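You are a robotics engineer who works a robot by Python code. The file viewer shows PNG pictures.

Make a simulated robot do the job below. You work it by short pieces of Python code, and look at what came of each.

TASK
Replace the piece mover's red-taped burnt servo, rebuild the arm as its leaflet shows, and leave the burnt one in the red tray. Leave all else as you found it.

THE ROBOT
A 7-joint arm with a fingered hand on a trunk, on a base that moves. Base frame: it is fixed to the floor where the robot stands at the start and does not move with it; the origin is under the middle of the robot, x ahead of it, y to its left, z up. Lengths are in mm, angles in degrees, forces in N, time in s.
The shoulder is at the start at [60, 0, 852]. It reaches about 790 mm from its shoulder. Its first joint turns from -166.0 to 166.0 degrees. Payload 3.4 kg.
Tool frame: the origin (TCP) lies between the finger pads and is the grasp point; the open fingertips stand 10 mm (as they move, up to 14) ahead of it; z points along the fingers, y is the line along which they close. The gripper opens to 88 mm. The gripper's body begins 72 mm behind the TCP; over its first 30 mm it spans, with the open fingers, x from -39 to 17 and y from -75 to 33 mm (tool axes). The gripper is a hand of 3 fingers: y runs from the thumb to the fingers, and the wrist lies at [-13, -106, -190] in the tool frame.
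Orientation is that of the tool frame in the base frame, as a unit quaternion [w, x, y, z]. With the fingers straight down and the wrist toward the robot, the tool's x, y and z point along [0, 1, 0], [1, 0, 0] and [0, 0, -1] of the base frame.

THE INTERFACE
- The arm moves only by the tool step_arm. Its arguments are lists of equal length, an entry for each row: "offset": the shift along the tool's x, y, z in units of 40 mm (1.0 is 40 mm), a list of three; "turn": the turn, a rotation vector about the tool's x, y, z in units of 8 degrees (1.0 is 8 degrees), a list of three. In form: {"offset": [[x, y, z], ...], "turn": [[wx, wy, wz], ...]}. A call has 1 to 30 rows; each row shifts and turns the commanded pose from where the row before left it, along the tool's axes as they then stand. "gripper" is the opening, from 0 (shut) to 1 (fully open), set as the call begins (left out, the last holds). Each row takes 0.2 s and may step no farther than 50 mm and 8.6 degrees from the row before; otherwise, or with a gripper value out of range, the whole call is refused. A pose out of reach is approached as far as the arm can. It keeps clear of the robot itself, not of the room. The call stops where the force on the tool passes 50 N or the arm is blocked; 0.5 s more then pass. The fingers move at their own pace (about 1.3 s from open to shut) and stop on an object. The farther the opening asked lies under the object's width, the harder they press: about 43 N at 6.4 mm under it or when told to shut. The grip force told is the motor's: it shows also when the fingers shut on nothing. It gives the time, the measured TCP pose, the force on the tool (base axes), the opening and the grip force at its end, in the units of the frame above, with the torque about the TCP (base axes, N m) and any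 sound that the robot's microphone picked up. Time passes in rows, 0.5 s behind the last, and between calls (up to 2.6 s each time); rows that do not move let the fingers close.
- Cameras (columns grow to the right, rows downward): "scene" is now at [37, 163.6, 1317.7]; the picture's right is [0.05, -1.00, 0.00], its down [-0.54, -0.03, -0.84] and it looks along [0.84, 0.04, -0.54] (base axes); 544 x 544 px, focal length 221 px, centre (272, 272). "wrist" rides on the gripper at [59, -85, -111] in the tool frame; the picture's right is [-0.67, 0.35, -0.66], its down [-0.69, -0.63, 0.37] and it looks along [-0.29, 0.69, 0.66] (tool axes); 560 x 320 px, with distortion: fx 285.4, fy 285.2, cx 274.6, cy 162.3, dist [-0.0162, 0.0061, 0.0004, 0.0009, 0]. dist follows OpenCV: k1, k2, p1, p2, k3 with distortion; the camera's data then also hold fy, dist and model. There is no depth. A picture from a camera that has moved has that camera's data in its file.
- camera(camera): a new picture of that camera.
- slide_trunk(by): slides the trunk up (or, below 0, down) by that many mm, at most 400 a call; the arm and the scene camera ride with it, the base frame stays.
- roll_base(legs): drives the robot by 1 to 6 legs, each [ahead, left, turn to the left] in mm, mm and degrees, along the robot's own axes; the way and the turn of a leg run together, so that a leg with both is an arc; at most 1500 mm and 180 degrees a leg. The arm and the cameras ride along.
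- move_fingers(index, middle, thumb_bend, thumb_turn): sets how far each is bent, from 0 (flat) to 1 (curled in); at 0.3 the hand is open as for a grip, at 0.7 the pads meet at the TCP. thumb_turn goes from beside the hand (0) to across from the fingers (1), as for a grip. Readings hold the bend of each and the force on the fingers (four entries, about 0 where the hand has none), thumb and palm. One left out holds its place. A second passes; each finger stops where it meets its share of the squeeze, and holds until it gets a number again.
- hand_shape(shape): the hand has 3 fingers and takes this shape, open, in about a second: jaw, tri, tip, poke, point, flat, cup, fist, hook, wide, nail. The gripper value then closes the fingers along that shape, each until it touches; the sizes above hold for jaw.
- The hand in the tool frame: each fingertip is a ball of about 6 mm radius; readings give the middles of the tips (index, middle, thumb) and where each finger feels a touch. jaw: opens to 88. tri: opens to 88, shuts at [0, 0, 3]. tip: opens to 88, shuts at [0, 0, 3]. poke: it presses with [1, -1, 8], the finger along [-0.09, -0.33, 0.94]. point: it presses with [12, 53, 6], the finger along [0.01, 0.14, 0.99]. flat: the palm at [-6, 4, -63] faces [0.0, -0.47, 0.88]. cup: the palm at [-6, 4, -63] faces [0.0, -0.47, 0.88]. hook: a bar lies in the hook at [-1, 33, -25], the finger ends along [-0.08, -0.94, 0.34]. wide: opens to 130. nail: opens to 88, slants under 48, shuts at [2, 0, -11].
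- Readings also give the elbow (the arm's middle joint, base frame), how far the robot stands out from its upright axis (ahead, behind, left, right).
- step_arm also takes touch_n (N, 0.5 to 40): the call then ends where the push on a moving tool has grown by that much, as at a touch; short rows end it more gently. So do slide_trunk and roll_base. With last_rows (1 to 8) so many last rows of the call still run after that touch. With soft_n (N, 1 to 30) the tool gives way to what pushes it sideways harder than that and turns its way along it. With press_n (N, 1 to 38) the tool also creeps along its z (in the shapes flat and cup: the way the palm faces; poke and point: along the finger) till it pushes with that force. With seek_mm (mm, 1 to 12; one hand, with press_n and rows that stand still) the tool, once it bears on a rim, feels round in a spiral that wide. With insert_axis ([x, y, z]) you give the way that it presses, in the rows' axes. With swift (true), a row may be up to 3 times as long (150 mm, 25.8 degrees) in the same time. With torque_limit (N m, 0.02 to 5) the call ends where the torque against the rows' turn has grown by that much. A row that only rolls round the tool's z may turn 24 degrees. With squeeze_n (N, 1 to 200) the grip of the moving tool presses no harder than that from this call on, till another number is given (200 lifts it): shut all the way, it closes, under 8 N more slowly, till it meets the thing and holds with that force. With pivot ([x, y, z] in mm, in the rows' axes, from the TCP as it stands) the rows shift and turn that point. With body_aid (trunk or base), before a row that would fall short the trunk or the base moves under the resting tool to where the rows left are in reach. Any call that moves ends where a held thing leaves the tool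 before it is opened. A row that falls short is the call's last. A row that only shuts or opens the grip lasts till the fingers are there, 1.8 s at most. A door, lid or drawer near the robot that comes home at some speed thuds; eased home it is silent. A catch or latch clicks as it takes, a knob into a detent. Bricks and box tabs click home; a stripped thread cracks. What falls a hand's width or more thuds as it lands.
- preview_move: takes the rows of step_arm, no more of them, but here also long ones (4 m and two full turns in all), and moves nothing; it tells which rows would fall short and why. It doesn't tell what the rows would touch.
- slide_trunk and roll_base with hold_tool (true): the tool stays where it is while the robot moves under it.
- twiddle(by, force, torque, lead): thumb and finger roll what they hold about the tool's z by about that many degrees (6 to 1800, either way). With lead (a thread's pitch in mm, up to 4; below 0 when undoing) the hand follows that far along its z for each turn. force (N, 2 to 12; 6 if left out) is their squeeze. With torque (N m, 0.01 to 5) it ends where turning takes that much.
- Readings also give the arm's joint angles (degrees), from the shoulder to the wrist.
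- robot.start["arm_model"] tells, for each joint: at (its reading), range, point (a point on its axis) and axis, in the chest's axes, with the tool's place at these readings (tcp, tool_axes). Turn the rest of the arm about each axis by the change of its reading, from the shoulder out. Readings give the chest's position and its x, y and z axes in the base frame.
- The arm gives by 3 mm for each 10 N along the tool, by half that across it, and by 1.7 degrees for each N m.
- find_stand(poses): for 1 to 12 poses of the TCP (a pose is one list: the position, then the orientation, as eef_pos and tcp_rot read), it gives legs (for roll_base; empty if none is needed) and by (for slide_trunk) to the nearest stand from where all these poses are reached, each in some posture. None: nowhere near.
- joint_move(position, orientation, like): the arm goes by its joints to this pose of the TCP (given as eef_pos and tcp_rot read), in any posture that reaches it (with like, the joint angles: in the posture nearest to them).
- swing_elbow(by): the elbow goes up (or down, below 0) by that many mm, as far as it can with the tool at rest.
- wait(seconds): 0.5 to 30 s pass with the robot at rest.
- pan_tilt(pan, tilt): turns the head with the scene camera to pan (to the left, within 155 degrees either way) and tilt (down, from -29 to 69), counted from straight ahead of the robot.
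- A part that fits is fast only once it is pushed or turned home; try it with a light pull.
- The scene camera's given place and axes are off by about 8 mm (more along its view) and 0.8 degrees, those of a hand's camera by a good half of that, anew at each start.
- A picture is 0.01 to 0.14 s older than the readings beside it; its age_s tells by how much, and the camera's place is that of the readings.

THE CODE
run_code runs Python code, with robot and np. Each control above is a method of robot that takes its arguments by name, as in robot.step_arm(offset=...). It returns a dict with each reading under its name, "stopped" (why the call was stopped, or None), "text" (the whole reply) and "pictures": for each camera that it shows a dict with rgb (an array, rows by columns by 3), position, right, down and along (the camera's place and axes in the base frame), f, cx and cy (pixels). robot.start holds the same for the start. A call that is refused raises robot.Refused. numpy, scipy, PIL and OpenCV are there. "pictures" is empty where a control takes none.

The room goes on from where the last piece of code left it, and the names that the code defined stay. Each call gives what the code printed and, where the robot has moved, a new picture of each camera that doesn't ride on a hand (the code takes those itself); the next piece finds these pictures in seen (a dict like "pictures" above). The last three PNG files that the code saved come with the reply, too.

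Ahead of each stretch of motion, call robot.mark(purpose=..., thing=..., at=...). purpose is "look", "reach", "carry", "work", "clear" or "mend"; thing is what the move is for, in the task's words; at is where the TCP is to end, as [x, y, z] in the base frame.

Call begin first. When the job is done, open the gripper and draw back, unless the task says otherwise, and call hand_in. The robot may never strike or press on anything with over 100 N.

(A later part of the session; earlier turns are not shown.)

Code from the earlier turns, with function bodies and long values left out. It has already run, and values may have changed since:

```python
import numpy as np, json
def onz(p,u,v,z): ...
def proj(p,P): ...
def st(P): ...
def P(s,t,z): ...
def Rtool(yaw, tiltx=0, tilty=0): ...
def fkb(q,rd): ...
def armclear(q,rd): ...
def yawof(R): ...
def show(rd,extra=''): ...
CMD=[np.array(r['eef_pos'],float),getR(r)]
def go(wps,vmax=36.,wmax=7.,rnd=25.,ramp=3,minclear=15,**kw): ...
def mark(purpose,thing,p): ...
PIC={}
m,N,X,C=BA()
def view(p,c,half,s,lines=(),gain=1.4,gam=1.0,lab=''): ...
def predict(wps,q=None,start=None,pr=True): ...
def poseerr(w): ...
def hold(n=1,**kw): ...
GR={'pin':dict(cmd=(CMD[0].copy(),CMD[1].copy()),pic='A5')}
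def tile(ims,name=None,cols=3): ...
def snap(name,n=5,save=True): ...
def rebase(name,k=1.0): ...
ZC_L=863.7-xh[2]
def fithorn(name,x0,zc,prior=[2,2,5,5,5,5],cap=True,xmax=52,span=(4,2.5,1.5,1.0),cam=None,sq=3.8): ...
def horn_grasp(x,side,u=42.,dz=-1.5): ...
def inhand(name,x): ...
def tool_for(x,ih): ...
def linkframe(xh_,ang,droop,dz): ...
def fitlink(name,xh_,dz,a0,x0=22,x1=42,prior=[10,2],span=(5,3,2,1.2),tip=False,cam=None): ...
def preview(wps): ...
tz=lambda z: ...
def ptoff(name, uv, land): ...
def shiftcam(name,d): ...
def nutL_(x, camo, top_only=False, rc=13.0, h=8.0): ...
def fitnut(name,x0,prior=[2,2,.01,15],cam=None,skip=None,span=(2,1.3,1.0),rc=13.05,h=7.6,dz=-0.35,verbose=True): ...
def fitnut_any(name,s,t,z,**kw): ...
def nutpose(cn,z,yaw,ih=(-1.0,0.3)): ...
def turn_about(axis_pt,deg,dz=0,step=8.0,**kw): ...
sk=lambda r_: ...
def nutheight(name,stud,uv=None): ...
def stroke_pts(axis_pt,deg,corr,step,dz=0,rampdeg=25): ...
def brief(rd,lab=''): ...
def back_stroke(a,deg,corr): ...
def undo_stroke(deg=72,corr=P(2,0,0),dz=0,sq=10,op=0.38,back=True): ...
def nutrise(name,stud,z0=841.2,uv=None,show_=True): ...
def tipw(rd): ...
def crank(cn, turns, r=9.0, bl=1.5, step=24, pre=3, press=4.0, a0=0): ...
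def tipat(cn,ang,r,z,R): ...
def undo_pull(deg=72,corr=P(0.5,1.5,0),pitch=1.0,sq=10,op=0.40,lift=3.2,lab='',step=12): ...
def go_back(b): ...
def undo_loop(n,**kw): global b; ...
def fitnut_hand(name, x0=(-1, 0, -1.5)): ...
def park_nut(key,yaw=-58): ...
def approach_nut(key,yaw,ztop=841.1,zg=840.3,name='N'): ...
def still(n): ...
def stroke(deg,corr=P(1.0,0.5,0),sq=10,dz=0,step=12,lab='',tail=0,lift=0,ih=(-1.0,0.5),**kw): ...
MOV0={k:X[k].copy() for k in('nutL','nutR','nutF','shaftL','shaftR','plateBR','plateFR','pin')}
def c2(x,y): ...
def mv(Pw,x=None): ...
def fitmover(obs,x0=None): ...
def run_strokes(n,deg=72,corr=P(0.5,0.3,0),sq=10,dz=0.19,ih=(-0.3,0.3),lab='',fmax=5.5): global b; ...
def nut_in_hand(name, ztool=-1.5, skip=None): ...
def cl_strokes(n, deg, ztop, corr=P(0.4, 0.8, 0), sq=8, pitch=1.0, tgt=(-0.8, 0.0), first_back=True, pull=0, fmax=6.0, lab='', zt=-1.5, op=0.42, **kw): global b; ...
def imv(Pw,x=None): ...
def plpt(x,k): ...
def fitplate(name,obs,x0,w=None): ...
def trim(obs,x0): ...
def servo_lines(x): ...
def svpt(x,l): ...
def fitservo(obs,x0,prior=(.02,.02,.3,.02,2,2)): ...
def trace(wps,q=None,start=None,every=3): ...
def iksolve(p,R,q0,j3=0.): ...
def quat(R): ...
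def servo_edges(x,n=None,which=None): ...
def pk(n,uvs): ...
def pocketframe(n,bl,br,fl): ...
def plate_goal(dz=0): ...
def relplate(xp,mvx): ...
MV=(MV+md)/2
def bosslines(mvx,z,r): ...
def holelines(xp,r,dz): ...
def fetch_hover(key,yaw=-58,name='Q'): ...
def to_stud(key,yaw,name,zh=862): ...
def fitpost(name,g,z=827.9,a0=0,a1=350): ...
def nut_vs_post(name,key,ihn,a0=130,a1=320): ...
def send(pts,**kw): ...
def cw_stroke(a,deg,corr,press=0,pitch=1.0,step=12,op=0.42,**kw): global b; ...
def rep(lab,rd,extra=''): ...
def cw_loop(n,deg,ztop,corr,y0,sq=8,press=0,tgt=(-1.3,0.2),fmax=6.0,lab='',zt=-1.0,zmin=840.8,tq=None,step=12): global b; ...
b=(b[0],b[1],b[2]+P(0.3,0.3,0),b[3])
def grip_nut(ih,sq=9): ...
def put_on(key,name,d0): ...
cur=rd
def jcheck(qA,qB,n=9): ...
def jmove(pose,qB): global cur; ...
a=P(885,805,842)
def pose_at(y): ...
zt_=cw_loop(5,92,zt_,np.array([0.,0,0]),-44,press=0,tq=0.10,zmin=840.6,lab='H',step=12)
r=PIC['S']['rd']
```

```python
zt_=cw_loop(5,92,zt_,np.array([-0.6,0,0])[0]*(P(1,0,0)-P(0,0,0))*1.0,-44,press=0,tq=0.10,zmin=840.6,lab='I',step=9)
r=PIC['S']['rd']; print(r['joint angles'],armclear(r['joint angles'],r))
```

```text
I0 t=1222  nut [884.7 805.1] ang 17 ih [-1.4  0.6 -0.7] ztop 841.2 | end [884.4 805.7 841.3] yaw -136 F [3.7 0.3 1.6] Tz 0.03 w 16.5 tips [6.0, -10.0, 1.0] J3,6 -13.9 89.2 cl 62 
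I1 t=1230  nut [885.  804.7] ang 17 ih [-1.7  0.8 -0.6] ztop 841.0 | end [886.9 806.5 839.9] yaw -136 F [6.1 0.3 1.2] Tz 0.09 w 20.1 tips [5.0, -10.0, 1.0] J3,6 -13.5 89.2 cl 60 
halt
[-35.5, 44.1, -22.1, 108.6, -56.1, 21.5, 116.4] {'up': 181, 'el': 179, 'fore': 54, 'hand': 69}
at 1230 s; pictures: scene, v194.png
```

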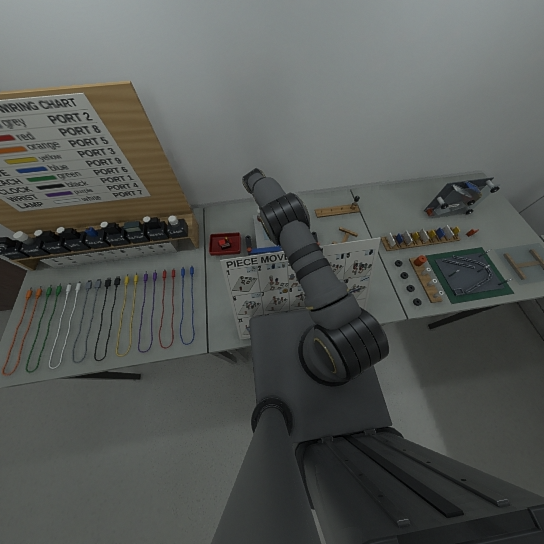

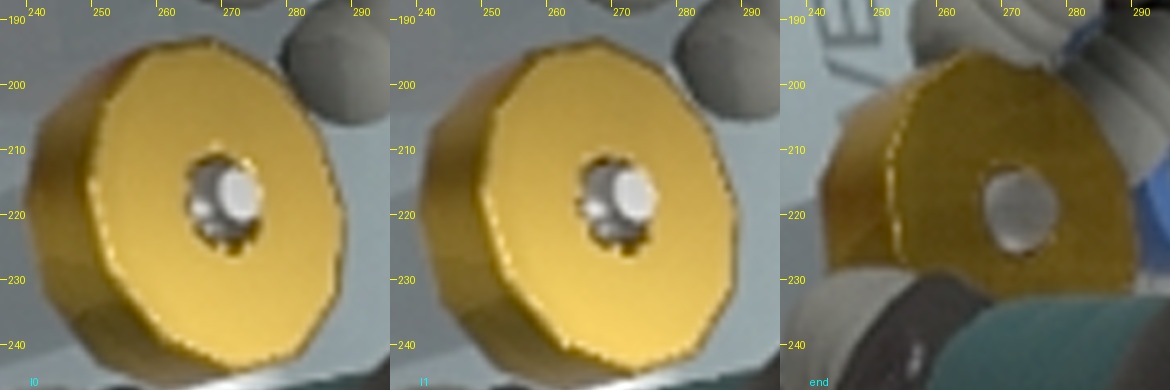

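```python
SV=P(1,0,0)-P(0,0,0); TV=P(0,1,0)-P(0,0,0)
zt_=cw_loop(4,92,zt_,0.9*SV,-44,press=0,tq=0.10,zmin=840.6,lab='J',step=9)
```

```text
J0 t=1238 stopped in row 10: the torque grew by the amount asked; the  nut [884.2 805. ] ang 6 ih [-1.4  0.8 -0.1] ztop 840.8 | end [885.2 806.1 840. ] yaw -117 F [ 2.8 -0.3  0.5] Tz 0.09 w 18.6 tips [5.0, -10.0, -0.0] J3,6 -16.0 77.1 cl 88 
halt
at 1238 s; pictures: scene, v195.png
```

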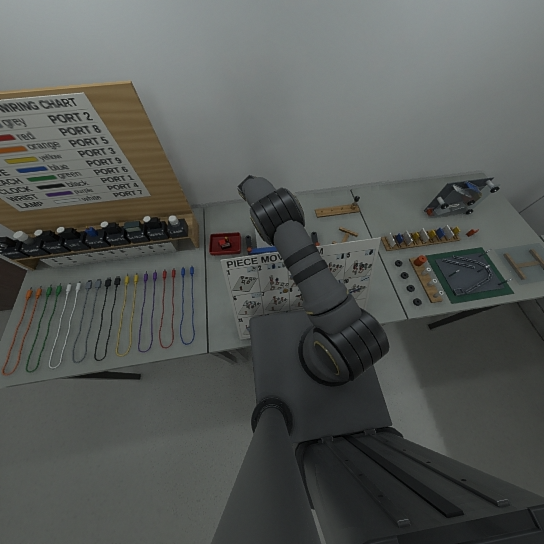

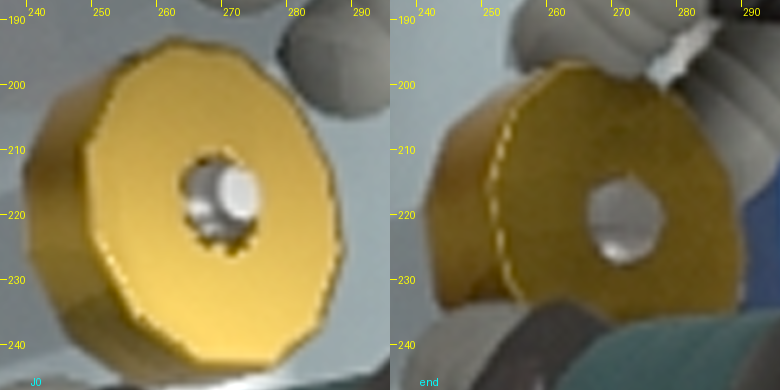

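```python
rd=hold(2,gripper=0.0,squeeze_n=11); print(rd.get('mean force'),rd['torque'],rd['gripper_width'])
a=CMD[0]+CMD[1]@np.array([-1.8,0.2,0])
rd,done=cw_stroke(a,24,0.8*SV,step=3,torque_limit=0.10); rep('T',rd); print(done)
rd=hold(3); print(rd.get('mean force'),rd['torque'],rd['gripper_width'],rd['fingertips'])
snap('H0',n=2,save=False); tile([view(C['H0'],(266,217),30,6.5,[],gam=.7)])
```

```text
[2.11, -1.34, 1.25] [-0.05, 0.0, 0.11] 18.6
T t=1241   | end [889.8 808.9 840.6] yaw -141 F [ 6.6  2.4 -0.7] Tz 0.15 w 18.8 tips [5.0, -10.0, 1.0] J3,6 -15.9 91.3 cl 53 
24.0
[6.59, -2.44, -0.01] [-0.03, 0.0, 0.13] 18.0 [[4.7, 11.0, 2.6], [-9.3, 16.3, 3.8], [1.0, -15.8, 2.1]]
at 1242 s; pictures: scene, v196.png
```

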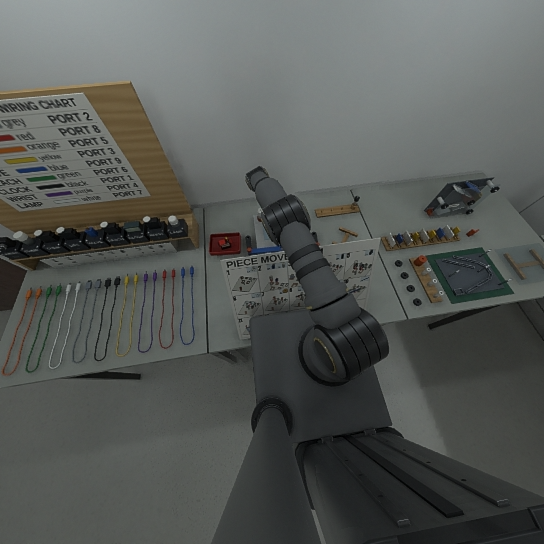

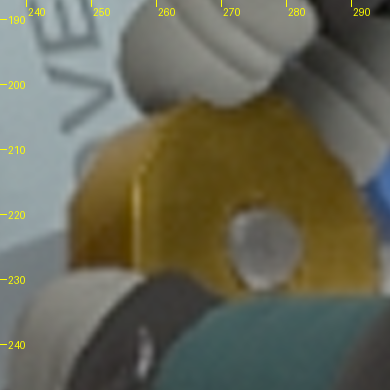

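```python
b=(CMD[0]+CMD[1]@np.array([-1.8,0.2,0]),b[1],b[2],b[3])
rd=go_back((b[0],-81-yawof(CMD[1]),-1.5*SV-0.8*TV,0.42))
snap('S',n=3,save=False); c=C['S']
ih,x,Ls=nut_in_hand('S',ztool=float(c['tp'][2]-840.9)); print(x.round(1),ih.round(1),st(c['tp']),st(CMD[0]))
tile([view(c,(266,217),34,8,Ls,gam=.7)])
```

```text
[884.3 805.  840.9  -3.8] [-1.6  1.6  0.1] [882.5 806.3 841. ] [883.5 806.4 836.9]
at 1245 s; pictures: scene, v197.png
```

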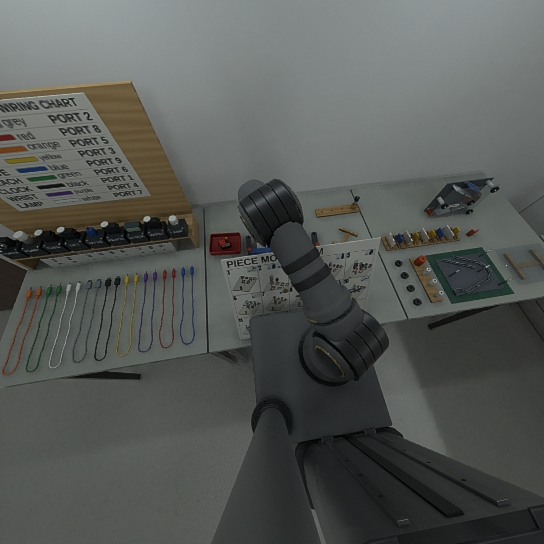

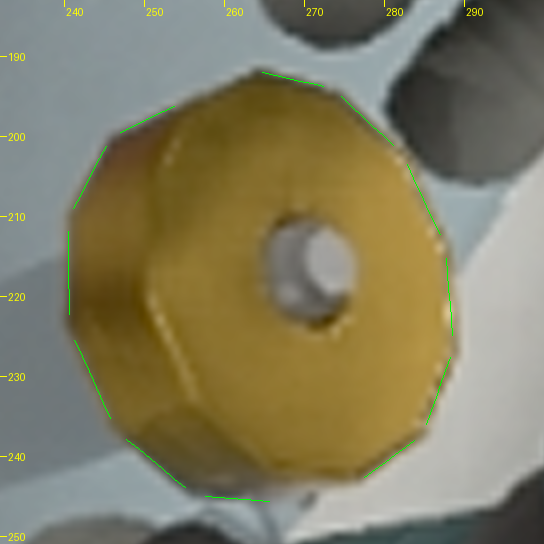

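```python
dd=np.array([ih[0]+0.8,ih[1]-0.3,0])*0.85
rd=send([(CMD[0]+CMD[1]@dd+[0,0,-0.3],CMD[1].copy())],gripper=0.0,squeeze_n=12); rd=hold(2); print(rd.get('mean force'),rd['torque'],rd['gripper_width'])
a=CMD[0]+CMD[1]@(np.array([ih[0],ih[1],0])-dd)
rd,done=cw_stroke(a,36,0.8*SV,step=3,torque_limit=0.18); rep('T',rd); print(done)
snap('H0',n=2,save=False); tile([view(C['H0'],(266,217),30,6.5,[],gam=.7)]); print(rd['fingertips'])
```

```text
[1.84, -1.01, 1.83] [-0.02, -0.05, -0.02] 15.5
T t=1252   | end [886.2 808.2 840.2] yaw -117 F [2.8 5.  1.5] Tz 0.11 w 15.0 tips [5.0, -8.0, 1.0] J3,6 -18.2 76.4 cl 88 
36.000000000000014
[[5.1, 12.0, 3.7], [-8.5, 14.1, 3.0], [1.1, -15.6, 3.2]]
at 1252 s; pictures: scene, v198.png
```

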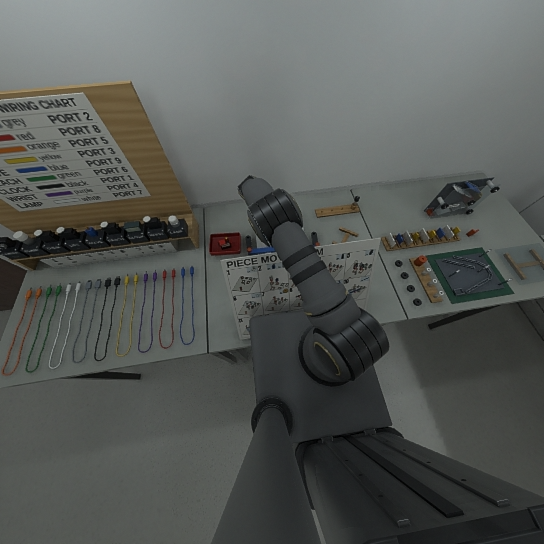

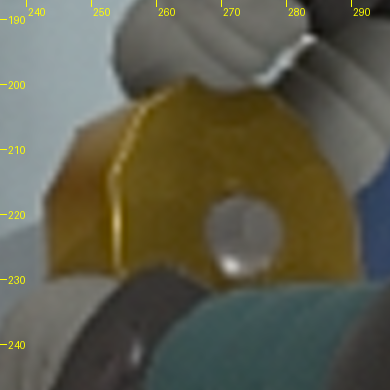

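```python
snap('H1',n=5,save=False); c=C['H1']
ih2,x2,Ls=nut_in_hand('H1',ztool=float(c['tp'][2]-840.9)); print(x2.round(1),ih2.round(1))
tile([view(c,(266,217),34,9,Ls,gam=.6),view(c,(266,217),34,9,[],gam=.6)])
print({k:cur[k] for k in cur if k not in('pictures','text')})
```

```text
[887.7 804.2 840.9  27.2] [-2.6  2.  -0.8]
{'stopped': None, 'clock': 1251.6, 'eef_pos': [1198.4, -48.9, 840.2], 'tcp_rot': [0.0, 0.987, 0.158, 0.003], 'contact_force': [5.5, 1.6, 1.5], 'torque': [0.01, -0.02, 0.11], 'gripper_width': 15.0, 'finger_force': 12.4, 'shape': 'jaw', 'bend': [0.64, 0.62, 0.62, 1.0], 'finger forces': [9.2, 5.9, 0.1, 0.0, 12.6, 0.0], 'fingertips': [[5.1, 12.0, 3.7], [-8.5, 14.1, 3.0], [1.1, -15.6, 3.2]], 'touch': [[3.8, 8.6, 3.9], [-9.5, 10.9, 3.1], [1.4, -12.4, 2.7]], 'joint angles': [-26.6, 64.1, -18.2, 66.4, -11.2, 76.4, 136.4], 'elbow': [990.1, -165.2, 1194.6], "joints allow a turn about the tool's z of": [50.0, -360.0], 'trunk travel left (down, up)': [-583.0, 7.0], 'robot x, y, heading': [856.7, -437.8, 44.7], 'stands out': [634.0, 264.0, 271.0, 263.0], 'chest position': [858.7, -438.4, 1109.5], 'chest axes': [[0.7107, 0.7035, -0.0006], [-0.7035, 0.7107, -0.0005], [0.0001, 0.0008, 1.0]], 'head pan, tilt': [-8.1, 63.9]}
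at 1252 s; pictures: v199.png
```

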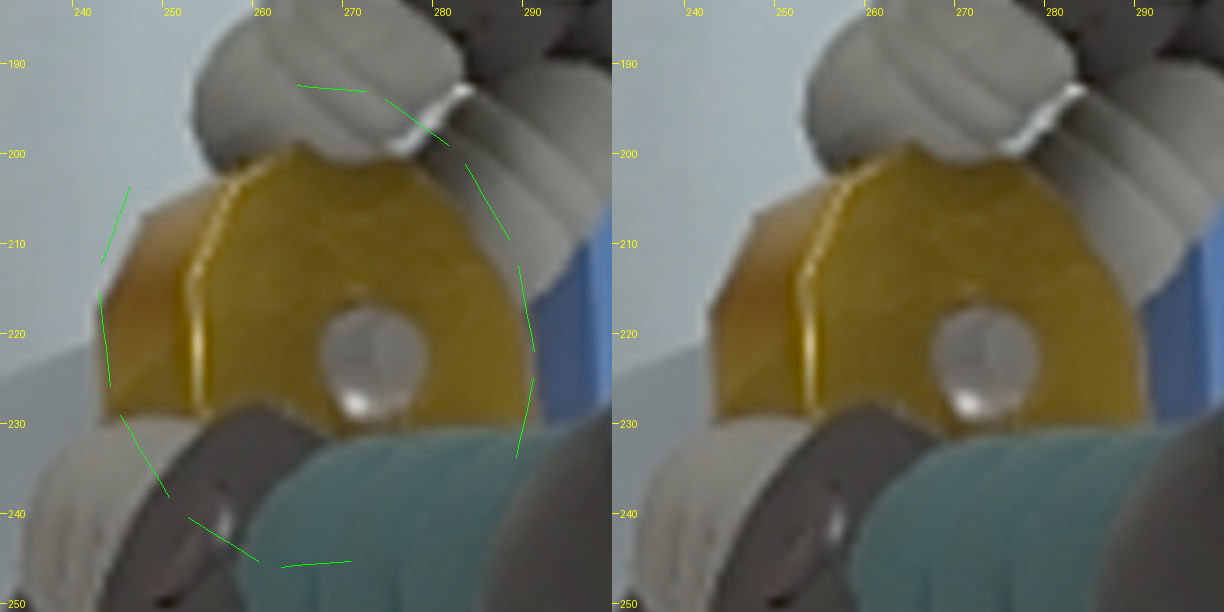

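```python
rd=hold(3,gripper=0.42)
snap('H2',n=5,save=False); c=C['H2']
ih2,x2,Ls2=nut_in_hand('H2',ztool=float(c['tp'][2]-840.9)); print(x2.round(1),ih2.round(1),x.round(1))
tile([view(C['S'],(266,217),34,8,[],gam=.6),view(c,(266,217),34,8,Ls2,gam=.6),view(c,(266,217),34,8,[],gam=.6)])
```

```text
[884.5 804.  840.9  19.7] [-4.5 -0.5 -0.5] [884.3 805.  840.9  -3.8]
at 1254 s; pictures: scene, v200.png
```

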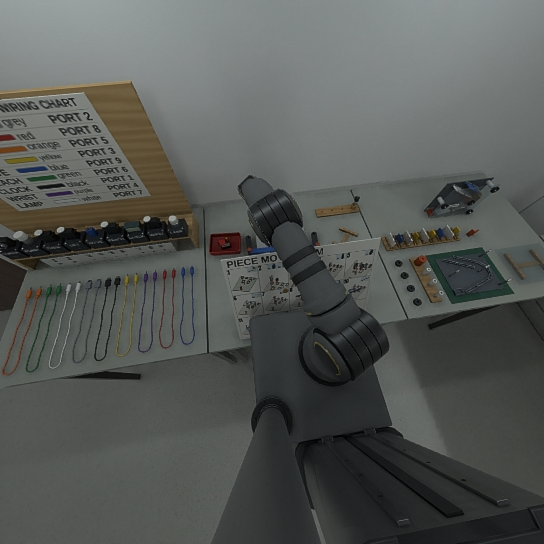

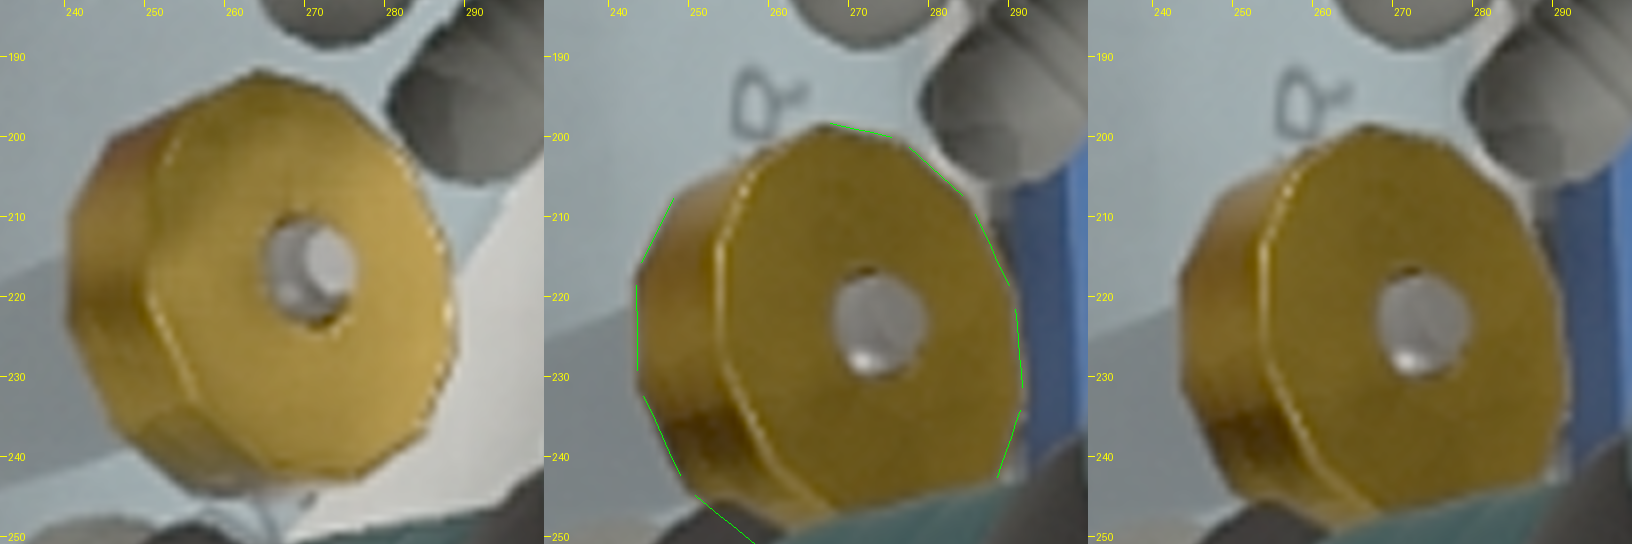

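```python
from scipy.ndimage import map_coordinates, gaussian_filter
def topface(name,cx,cy,z,r=13,res=0.1):
    c=C[name]; g=np.arange(-r,r,res); S,T=np.meshgrid(g,-g)
    pts=np.array([P(cx,cy,z)])+S.reshape(-1,1)*SV+T.reshape(-1,1)*TV
    uv=proj(c,pts); a=c['rgb'].astype(float).mean(2)
    im=map_coordinates(a,[uv[:,1],uv[:,0]],order=3).reshape(S.shape)
    msk=(np.hypot(S,T)<11)&(np.hypot(S,T)>4.5)
    lo=gaussian_filter(im*msk,18)/np.maximum(gaussian_filter(msk*1.,18),1e-3)
    return np.where(msk,im/lo-1,0)
snap('H2',n=30,save=False)
A=topface('S',x[0],x[1],840.9);B=topface('H2',x2[0],x2[1],840.9)
from PIL import Image
Image.fromarray(np.clip(128+np.hstack([A,B])*2000,0,255).astype(np.uint8)).resize((1040,520)).save('cmp.png')
print([k for k in C.keys()])
```

```text
['A1', 'A2', 'W1', 'W2', 'A3', 'A4', 'A5', 'A6', 'B1', 'B2', 'B3', 'B4', 'B5', 'B6', 'C1', 'C2', 'C3', 'C4', 'C5', 'C6', 'C7', 'D1', 'D2', 'D3', 'D4', 'D5', 'D6', 'E1', 'E2', 'E3', 'E4', 'E5', 'E6', 'E7', 'E8', 'F1', 'F2', 'F3', 'F4', 'F5', 'F6', 'F7', 'F8', 'F9', 'F10', 'F11', 'F12', 'F13', 'G0', 'G1', 'G2', 'G3', 'G5', 'G6', 'G7', 'G8', 'G9', 'G10', 'G11', 'H0', 'H1', 'H2', 'H3', 'H4', 'H5', 'H6', 'H7', 'H9', 'PL', 'NRa', 'NRb', 'I0', 'I1', 'I2', 'I3', 'R10', 'R11', 'R12', 'R13', 'R14', 'PRa', 'PR', 'Fa', 'Fb', 'Fc', 'Fd', 'Fe', 'Ff', 'Fg', 'Fh', 'S', 'Fi', 'PFa', 'PF', 'PF2', 'Ka', 'Kb', 'Kc', 'Kd', 'Ke', 'Kf', 'Kg', 'Kh', 'Sa', 'Sb', 'Sc', 'Sd', 'Ta', 'Tb', 'Tc', 'Ua', 'Ub', 'Uc', 'Va', 'Vb', 'Vc', 'Vd', 'Ve', 'Vf', 'Vg', 'Vh', 'Vi', 'Vj', 'La', 'Lb', 'Lc', 'Ld', 'Le', 'Lf', 'Lg', 'Lh', 'Li', 'Q1a', 'Q1b', 'Q1c', 'Q1d', 'Q1e', 'Q1f', 'Q1g', 'Q1h', 'Q1i', 'Q1j', 'Q2a', 'Q2b', 'Q2c', 'Q2d', 'Q2e', 'Q2f', 'Q2g', 'Q2h', 'Q2i', 'Q2j', 'Q3a', 'Q3b', 'Q3c', 'Q3d', 'Q3e', 'Q3f']
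at 1254 s; pictures: cmp.png
```

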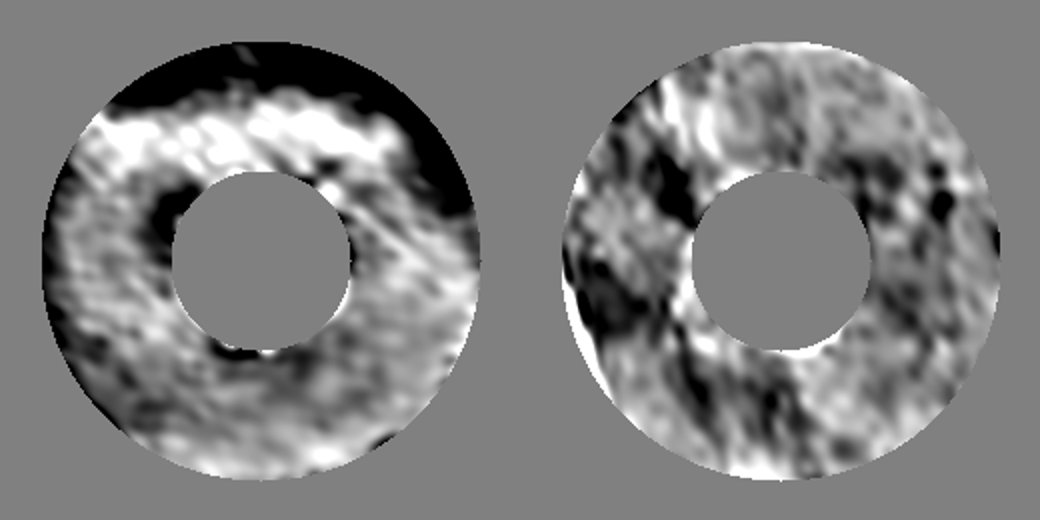

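```python
nutc=CMD[0]+CMD[1]@np.array([ih2[0],ih2[1],0])
R=Rtool(-88); p=nutc-R@np.array([-0.6,0.3,0])
rd=go([(p+[0,0,0.3],R)],vmax=4,wmax=7,ramp=1,rnd=1,gripper=0.42)
snap('S',n=3,save=False); c=C['S']
ih,x,Ls=nut_in_hand('S',ztool=float(c['tp'][2]-840.9)); print(x.round(1),ih.round(1),st(c['tp']),st(CMD[0]))
tile([view(c,(266,217),34,8,Ls,gam=.7)])
```

```text
[884.2 804.9 840.9  19.7] [ 2.4  1.5 -0.8] [882.8 802.5 840.1] [883.2 802.9 836.8]
at 1256 s; pictures: scene, v201.png
```

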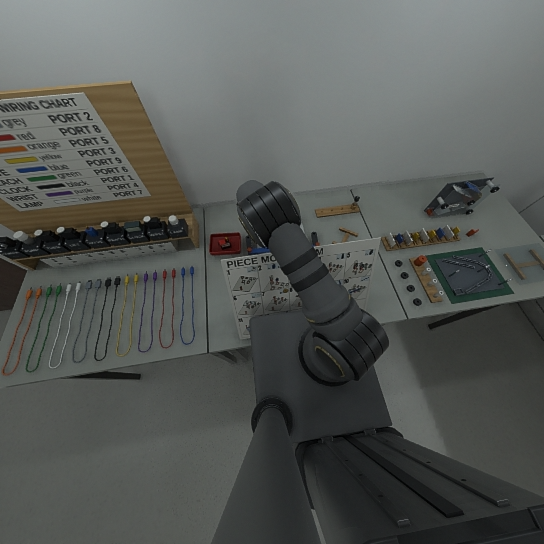

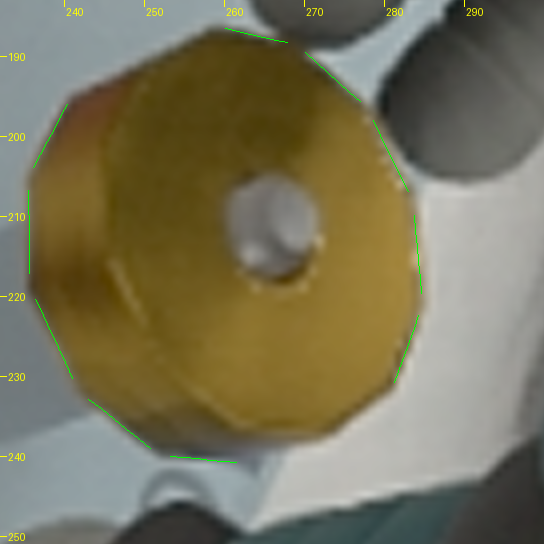

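```python
dd=np.array([2.6,1.0,0])
rd=send([(CMD[0]+CMD[1]@dd+[0,0,0.5],CMD[1].copy())],gripper=0.0,squeeze_n=16); rd=hold(2); print(rd.get('mean force'),rd['torque'],rd['gripper_width'],rd['fingertips'])
a=CMD[0]+CMD[1]@(np.array([ih[0],ih[1],0])-dd)
rd,done=cw_stroke(a,24,np.zeros(3),step=3,torque_limit=0.17); rep('T',rd); print(done,rd['fingertips'])
snap('H0',n=2,save=False); tile([view(C['H0'],(266,217),30,6.5,[],gam=.7)])
```

```text
[0.4, 0.79, -0.09] [0.02, 0.0, 0.03] 15.2 [[6.1, 14.1, 4.3], [-10.0, 15.6, 2.7], [-0.1, -15.5, 2.6]]
T t=1260   | end [884.1 804.7 841.8] yaw -112 F [-0.9 -0.8  0.7] Tz 0.18 w 14.5 tips [6.0, -10.0, -2.0] J3,6 -19.0 72.7 cl 96 
23.999999999999986 [[6.1, 14.1, 4.3], [-9.8, 14.5, 2.8], [-2.3, -15.6, 2.8]]
at 1260 s; pictures: scene, v202.png
```

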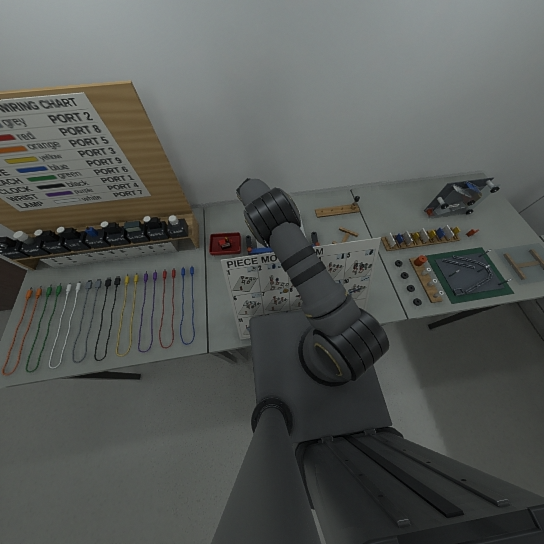

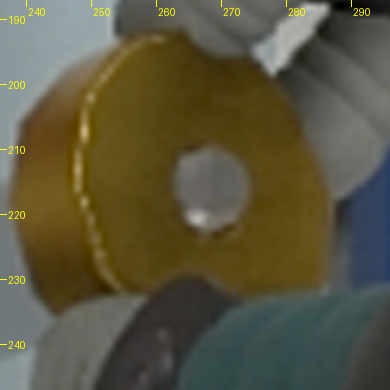

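```python
names=['E1','E2','E3','E4','E5','E6','E7','E8']
for n in names: print(n,st(C[n]['tp']),round(yawof(C[n]['tR'])),PIC[n]['rd']['joint angles'],PIC[n]['rd']['gripper_width'])
ims=[view(C[n],(280,160),(280,160),1,[],gam=.8,lab=n) for n in names]; tile(ims)
```

```text
E1 [822.5 804.3 882.4] -135 [-11.6, 70.5, 19.6, 46.3, 148.5, -101.4, -17.0] 38.1
E2 [825.  805.6 841.4] -136 [-12.0, 76.8, 19.4, 42.2, 147.5, -99.1, -16.6] 38.1
E3 [825.  805.6 841.5] -136 [-12.0, 76.7, 19.5, 42.2, 147.5, -99.0, -16.6] 14.6
E4 [824.  805.8 850. ] -136 [-11.8, 75.6, 19.7, 42.9, 147.5, -99.6, -16.6] 13.5
E5 [824.6 806.8 880.2] -136 [-11.1, 71.2, 20.5, 45.3, 147.7, -101.7, -16.7] 11.7
E6 [755.6 798.4 878.7] -87 [-18.7, 63.7, 24.4, 62.1, 129.7, -88.9, -44.3] 12.2
E7 [755.  797.9 790.8] -87 [-20.4, 76.6, 22.9, 54.9, 126.9, -83.5, -41.7] 12.9
E8 [755.5 797.7 790.5] -87 [-20.4, 76.7, 22.9, 54.9, 126.9, -83.6, -41.7] 22.4
at 1260 s; pictures: v203.png
```

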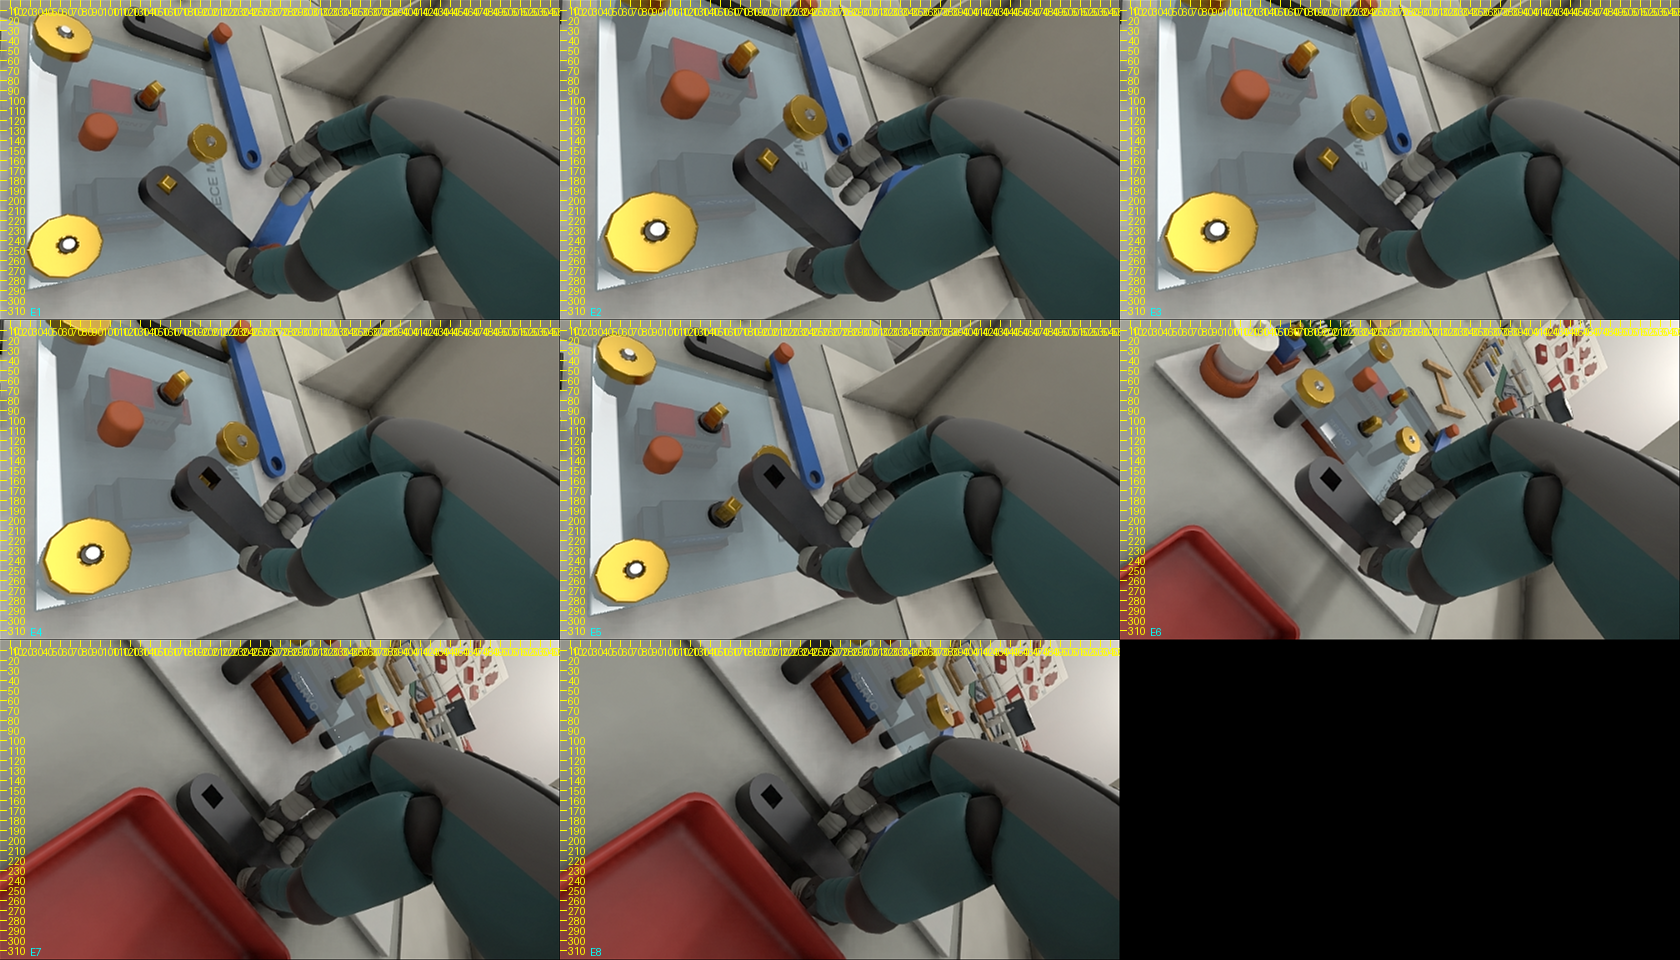

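```python
xL=GR['parkL']['x']; gp=horn_grasp(xL,'R',42,-1.3); print(st(gp[0]),yawof(gp[1]))
shL=st(mv(MOV0['shaftL'])); shR=st(mv(MOV0['shaftR'])); post=st(mv(P(882.1,689,844))); print(shL,shR,post)
xgL=np.array([shL[0],shL[1],844.3,-135.6+MV[2],0,0]); gs=horn_grasp(xgL,'R',42,-1.3); print(st(gs[0]),yawof(gs[1]))
q0=np.array(cur['joint angles'])
for nm,ps in[('park',gp),('seat',gs)]:
    for j3 in(-15,-5,0,5,15):
        q=iksolve(*ps,q0,j3); print(nm,j3,q.round(0),armclear(q,cur),np.linalg.norm(fkb(q,cur)[0]-ps[0]).round(1))
print('cartesian'); trace([(CMD[0]+[0,0,45],CMD[1]),(gp[0]+[0,0,95],gp[1]),gp])
```

```text
[752.1 796.6 791.6] -90.43389628988015
[855.6 839.3 846.6] [915.1 837.9 846.8] [882.8 693.5 844. ]
[825.2 810.3 843. ] -136.41611064118348
park -15 [-41.  72. -15.  60. -17.  71. 133.] {'up': 109, 'el': 57, 'fore': 38, 'hand': 145} 0.0
park -5 [-36.  72.  -5.  60. -27.  73. 137.] {'up': 105, 'el': 57, 'fore': 46, 'hand': 145} 0.0
park 0 [-33.  71.  -0.  60. -32.  74. 139.] {'up': 102, 'el': 56, 'fore': 49, 'hand': 145} 0.0
park 5 [-30.  72.   5.  60. -37.  76. 141.] {'up': 100, 'el': 55, 'fore': 52, 'hand': 145} 0.0
park 15 [-25.  72.  15.  60. -47.  79. 144.] {'up': 92, 'el': 50, 'fore': 56, 'hand': 145} 0.0
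seat -15 [-25.  77. -15.  40.  -1.  97. 153.] {'up': 78, 'el': 31, 'fore': 70, 'hand': 201} 0.0
seat -5 [-21.  76.  -5.  40. -10.  98. 156.] {'up': 78, 'el': 33, 'fore': 75, 'hand': 201} 0.0
seat 0 [-19.  76.  -0.  40. -15.  98. 157.] {'up': 77, 'el': 33, 'fore': 76, 'hand': 201} 0.0
seat 5 [-17.  76.   5.  40. -19.  98. 159.] {'up': 76, 'el': 33, 'fore': 77, 'hand': 201} 0.0
seat 15 [-14.  77.  15.  40. -28. 100. 162.] {'up': 73, 'el': 31, 'fore': 77, 'hand': 201} 0.0
cartesian
    [884.3 805.7 840.7] -112 [-28.  62. -19.  70. -13.  73. 133.] 96
    [879.6 805.4 872.7] -112 [-29.  58. -19.  72. -13.  76. 133.] 112
    [845.  803.  883.5] -106 [-33.  56. -18.  72. -15.  76. 131.] 111
    [800.7 800.  885. ] -98 [-38.  57. -17.  71. -17.  76. 131.] 103
    [761.4 797.3 881.2] -91 [-42.  58. -16.  68. -19.  76. 129.] 91
    [752.1 796.6 846.4] -90 [-42.  64. -15.  65. -19.  75. 131.] 69
    [752.1 796.6 803.4] -90 [-41.  70. -14.  61. -18.  72. 133.] 45
   end [-41.  72. -14.  60. -18.  72. 133.] {'up': 108, 'el': 57, 'fore': 39, 'hand': 145}
at 1260 s; pictures: none, as the robot has not moved
```

```python
mark('clear','third brass nut',CMD[0]+[0,0,45])
rd=hold(2,gripper=0.42)
snap('H3',n=3,save=False); c=C['H3']; ih3,x3,Ls=nut_in_hand('H3',ztool=float(c['tp'][2]-840.9)); print('nut angle now',x3.round(1),rd['gripper_width'])
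rebase('H3'); CMD[1]=Rtool(yawof(CMD[1]))
mark('reach','left horn with its link',gp[0])
Rg=Rtool(-90.4)
rd=go([(CMD[0]+[0,0,42],CMD[1]),(gp[0]*[1,1,0]+[0,0,885],Rg),(gp[0]*[1,1,0]+[0,0,845],Rg)],vmax=24,wmax=6,rnd=18); show(rd)
snap('M1'); print(poseerr(PIC['M1']))
```

```text
nut angle now [883.9 803.7 840.9  12.4] 36.9
 t=1264.8 stop= None tcp [753.4 797.1 845. ] yaw -90.5 zax [-0.     0.004] F [-0.1  0.4 -0.2] Tq [-0.03 -0.01 -0.02] w 36.9 grip 0.0 ff [0.1, 0.0, 0.1, 0.1, 0.0, 0.0]
   q [-42.0, 63.5, -15.6, 66.0, -17.7, 73.1, 130.7] elbow [ 764.7  541.2 1197.6] clear {'up': 138, 'el': 98, 'fore': 69, 'hand': 135} trunk 7.0 {}
(array([ 0.9, -0.2,  0.1]), array([ 0.18, -0.25, -0.07]))
at 1265 s; pictures: scene, v204.png
```

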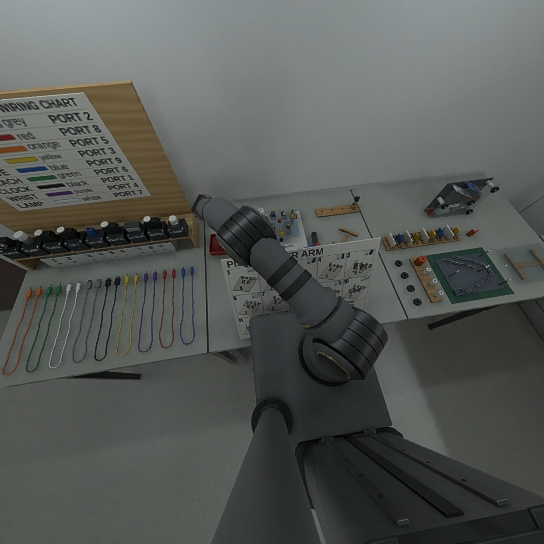

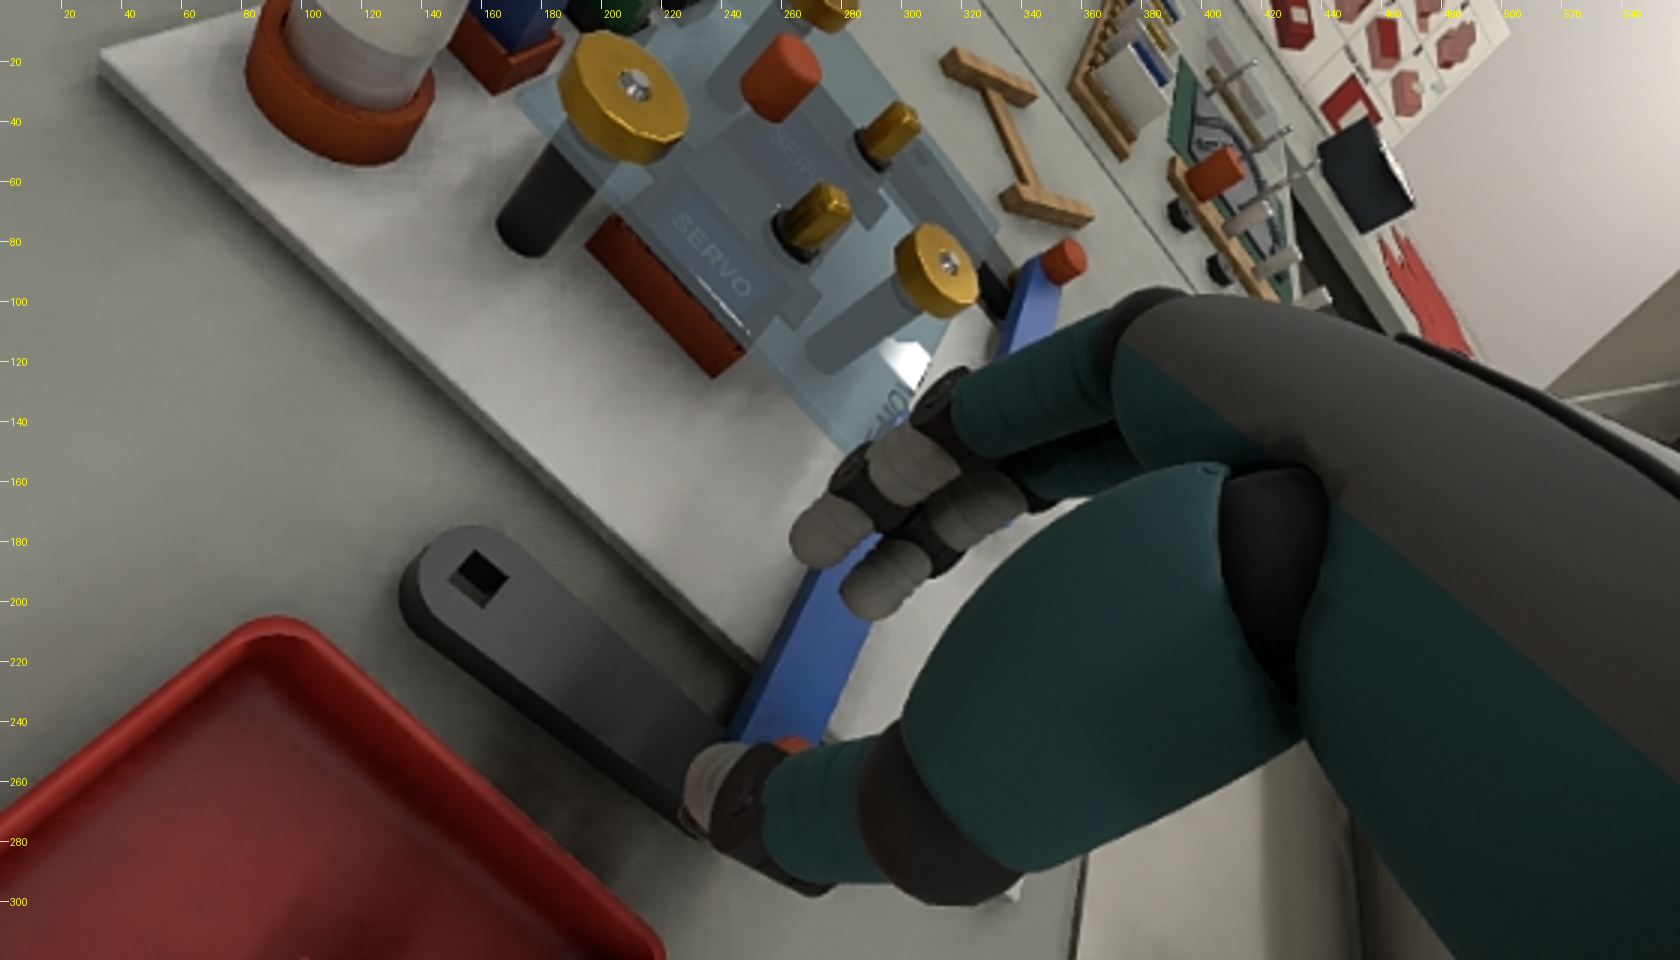

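```python
x,Ls=fithorn('M1',xL.copy(),ZC_L,prior=[3,3,.3,5,1,1],cap=False,xmax=50)
lk,Ll=fitlink('M1',x,7.7,[85,0],x0=22,x1=50,prior=[10,.5])
MVn=fitmover([('M1','nutL',(211.5,27.5)),('M1','nutF',(316.5,87.5)),('M1','plateBL',(33,17)),('M1','shaftL',(278,66)),('M1','shaftR',(302,39))])
tray=[onz(C['M1'],u,v,z) for u,v,z in[(118,221,803),(216,306,803)]]; print([st(t) for t in tray])
tile([view(C['M1'],(215,215),(100,80),5,Ls+Ll,gam=.7),view(C['M1'],(270,60),(70,55),5,[np.array([mv(MOV0[k],MVn)]) for k in('nutL','nutF','shaftL','shaftR','knob')],gam=.7)],cols=2)
```

```text
fit [753.4  838.37 793.49 -90.69   0.86  -1.06] n 88 med 0.12
fit [88.32  5.26] n 62 med 0.15
link tip [876.4 763.2 793. ]
mover [ 0.74  3.99 -1.18] res [ 0.   0.2  0.5 -0.4 -0.9 -0.2  0.7 -0.3  1.6 -0.2]
[array([724.5, 844.9, 803. ]), array([719.6, 778.9, 803. ])]
at 1265 s; pictures: v205.png
```

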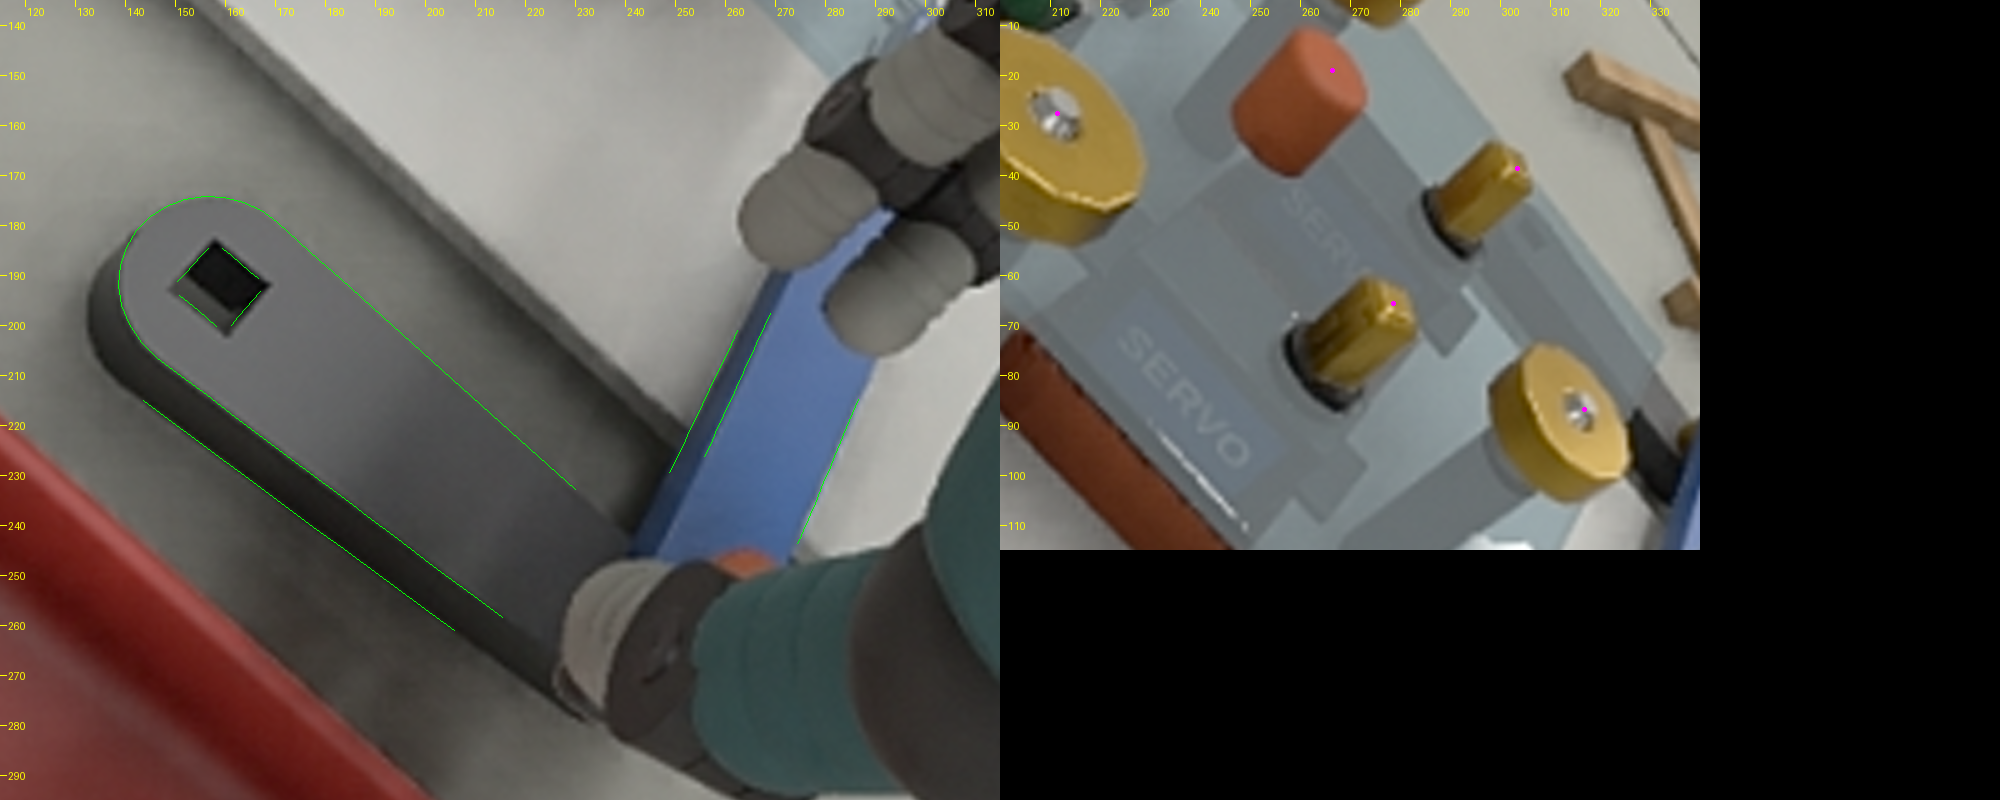

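```python
print('plate front edge',[st(onz(C['M1'],u,v,831.5)) for u,v in[(310,122),(332,77)]])
xL=x.copy(); xL[2]=793.0; xL[4:]=0; MV=MVn
gp=horn_grasp(xL,'R',43,-1.2); rebase('M1',0.0)
e=C['M1']['tp']-PIC['M1']['cmd'][0]
rd=go([(gp[0]-e*0.6+[0,0,16],gp[1])],vmax=12,ramp=2,gripper=0.29); show(rd)
snap('M2',save=False); x,Ls=fithorn('M2',xL.copy(),ZC_L,prior=[3,3,.3,5,1,1],cap=False,xmax=35); ih=inhand('M2',x); print(ih[0].round(1),poseerr(PIC['M2']))
tile([view(C['M2'],(240,210),(110,90),5,Ls,gam=.7)])
```

```text
plate front edge [array([859.9, 790.1, 831.5]), array([944.6, 789.2, 831.5])]
 t=1266.2 stop= None tcp [751.5 796.6 810.4] yaw -90.5 zax [0.    0.006] F [ 0.2 -0.2  0.8] Tq [0.01 0.01 0.03] w 25.2 grip 0.0 ff [0.0, 0.0, 0.0, 0.0, 0.1, 0.0]
   q [-41.6, 69.0, -15.2, 62.9, -17.1, 71.0, 132.1] elbow [ 759.9  550.7 1172.4] clear {'up': 120, 'el': 73, 'fore': 49, 'hand': 140} trunk 7.0 {}
fit [753.1  838.38 793.96 -90.95   0.63  -0.9 ] n 86 med 0.13
[42.2  1.1 16.6] (array([-0.7,  0.7,  2.5]), array([ 0.23, -0.27,  0.2 ]))
at 1266 s; pictures: scene, v206.png
```

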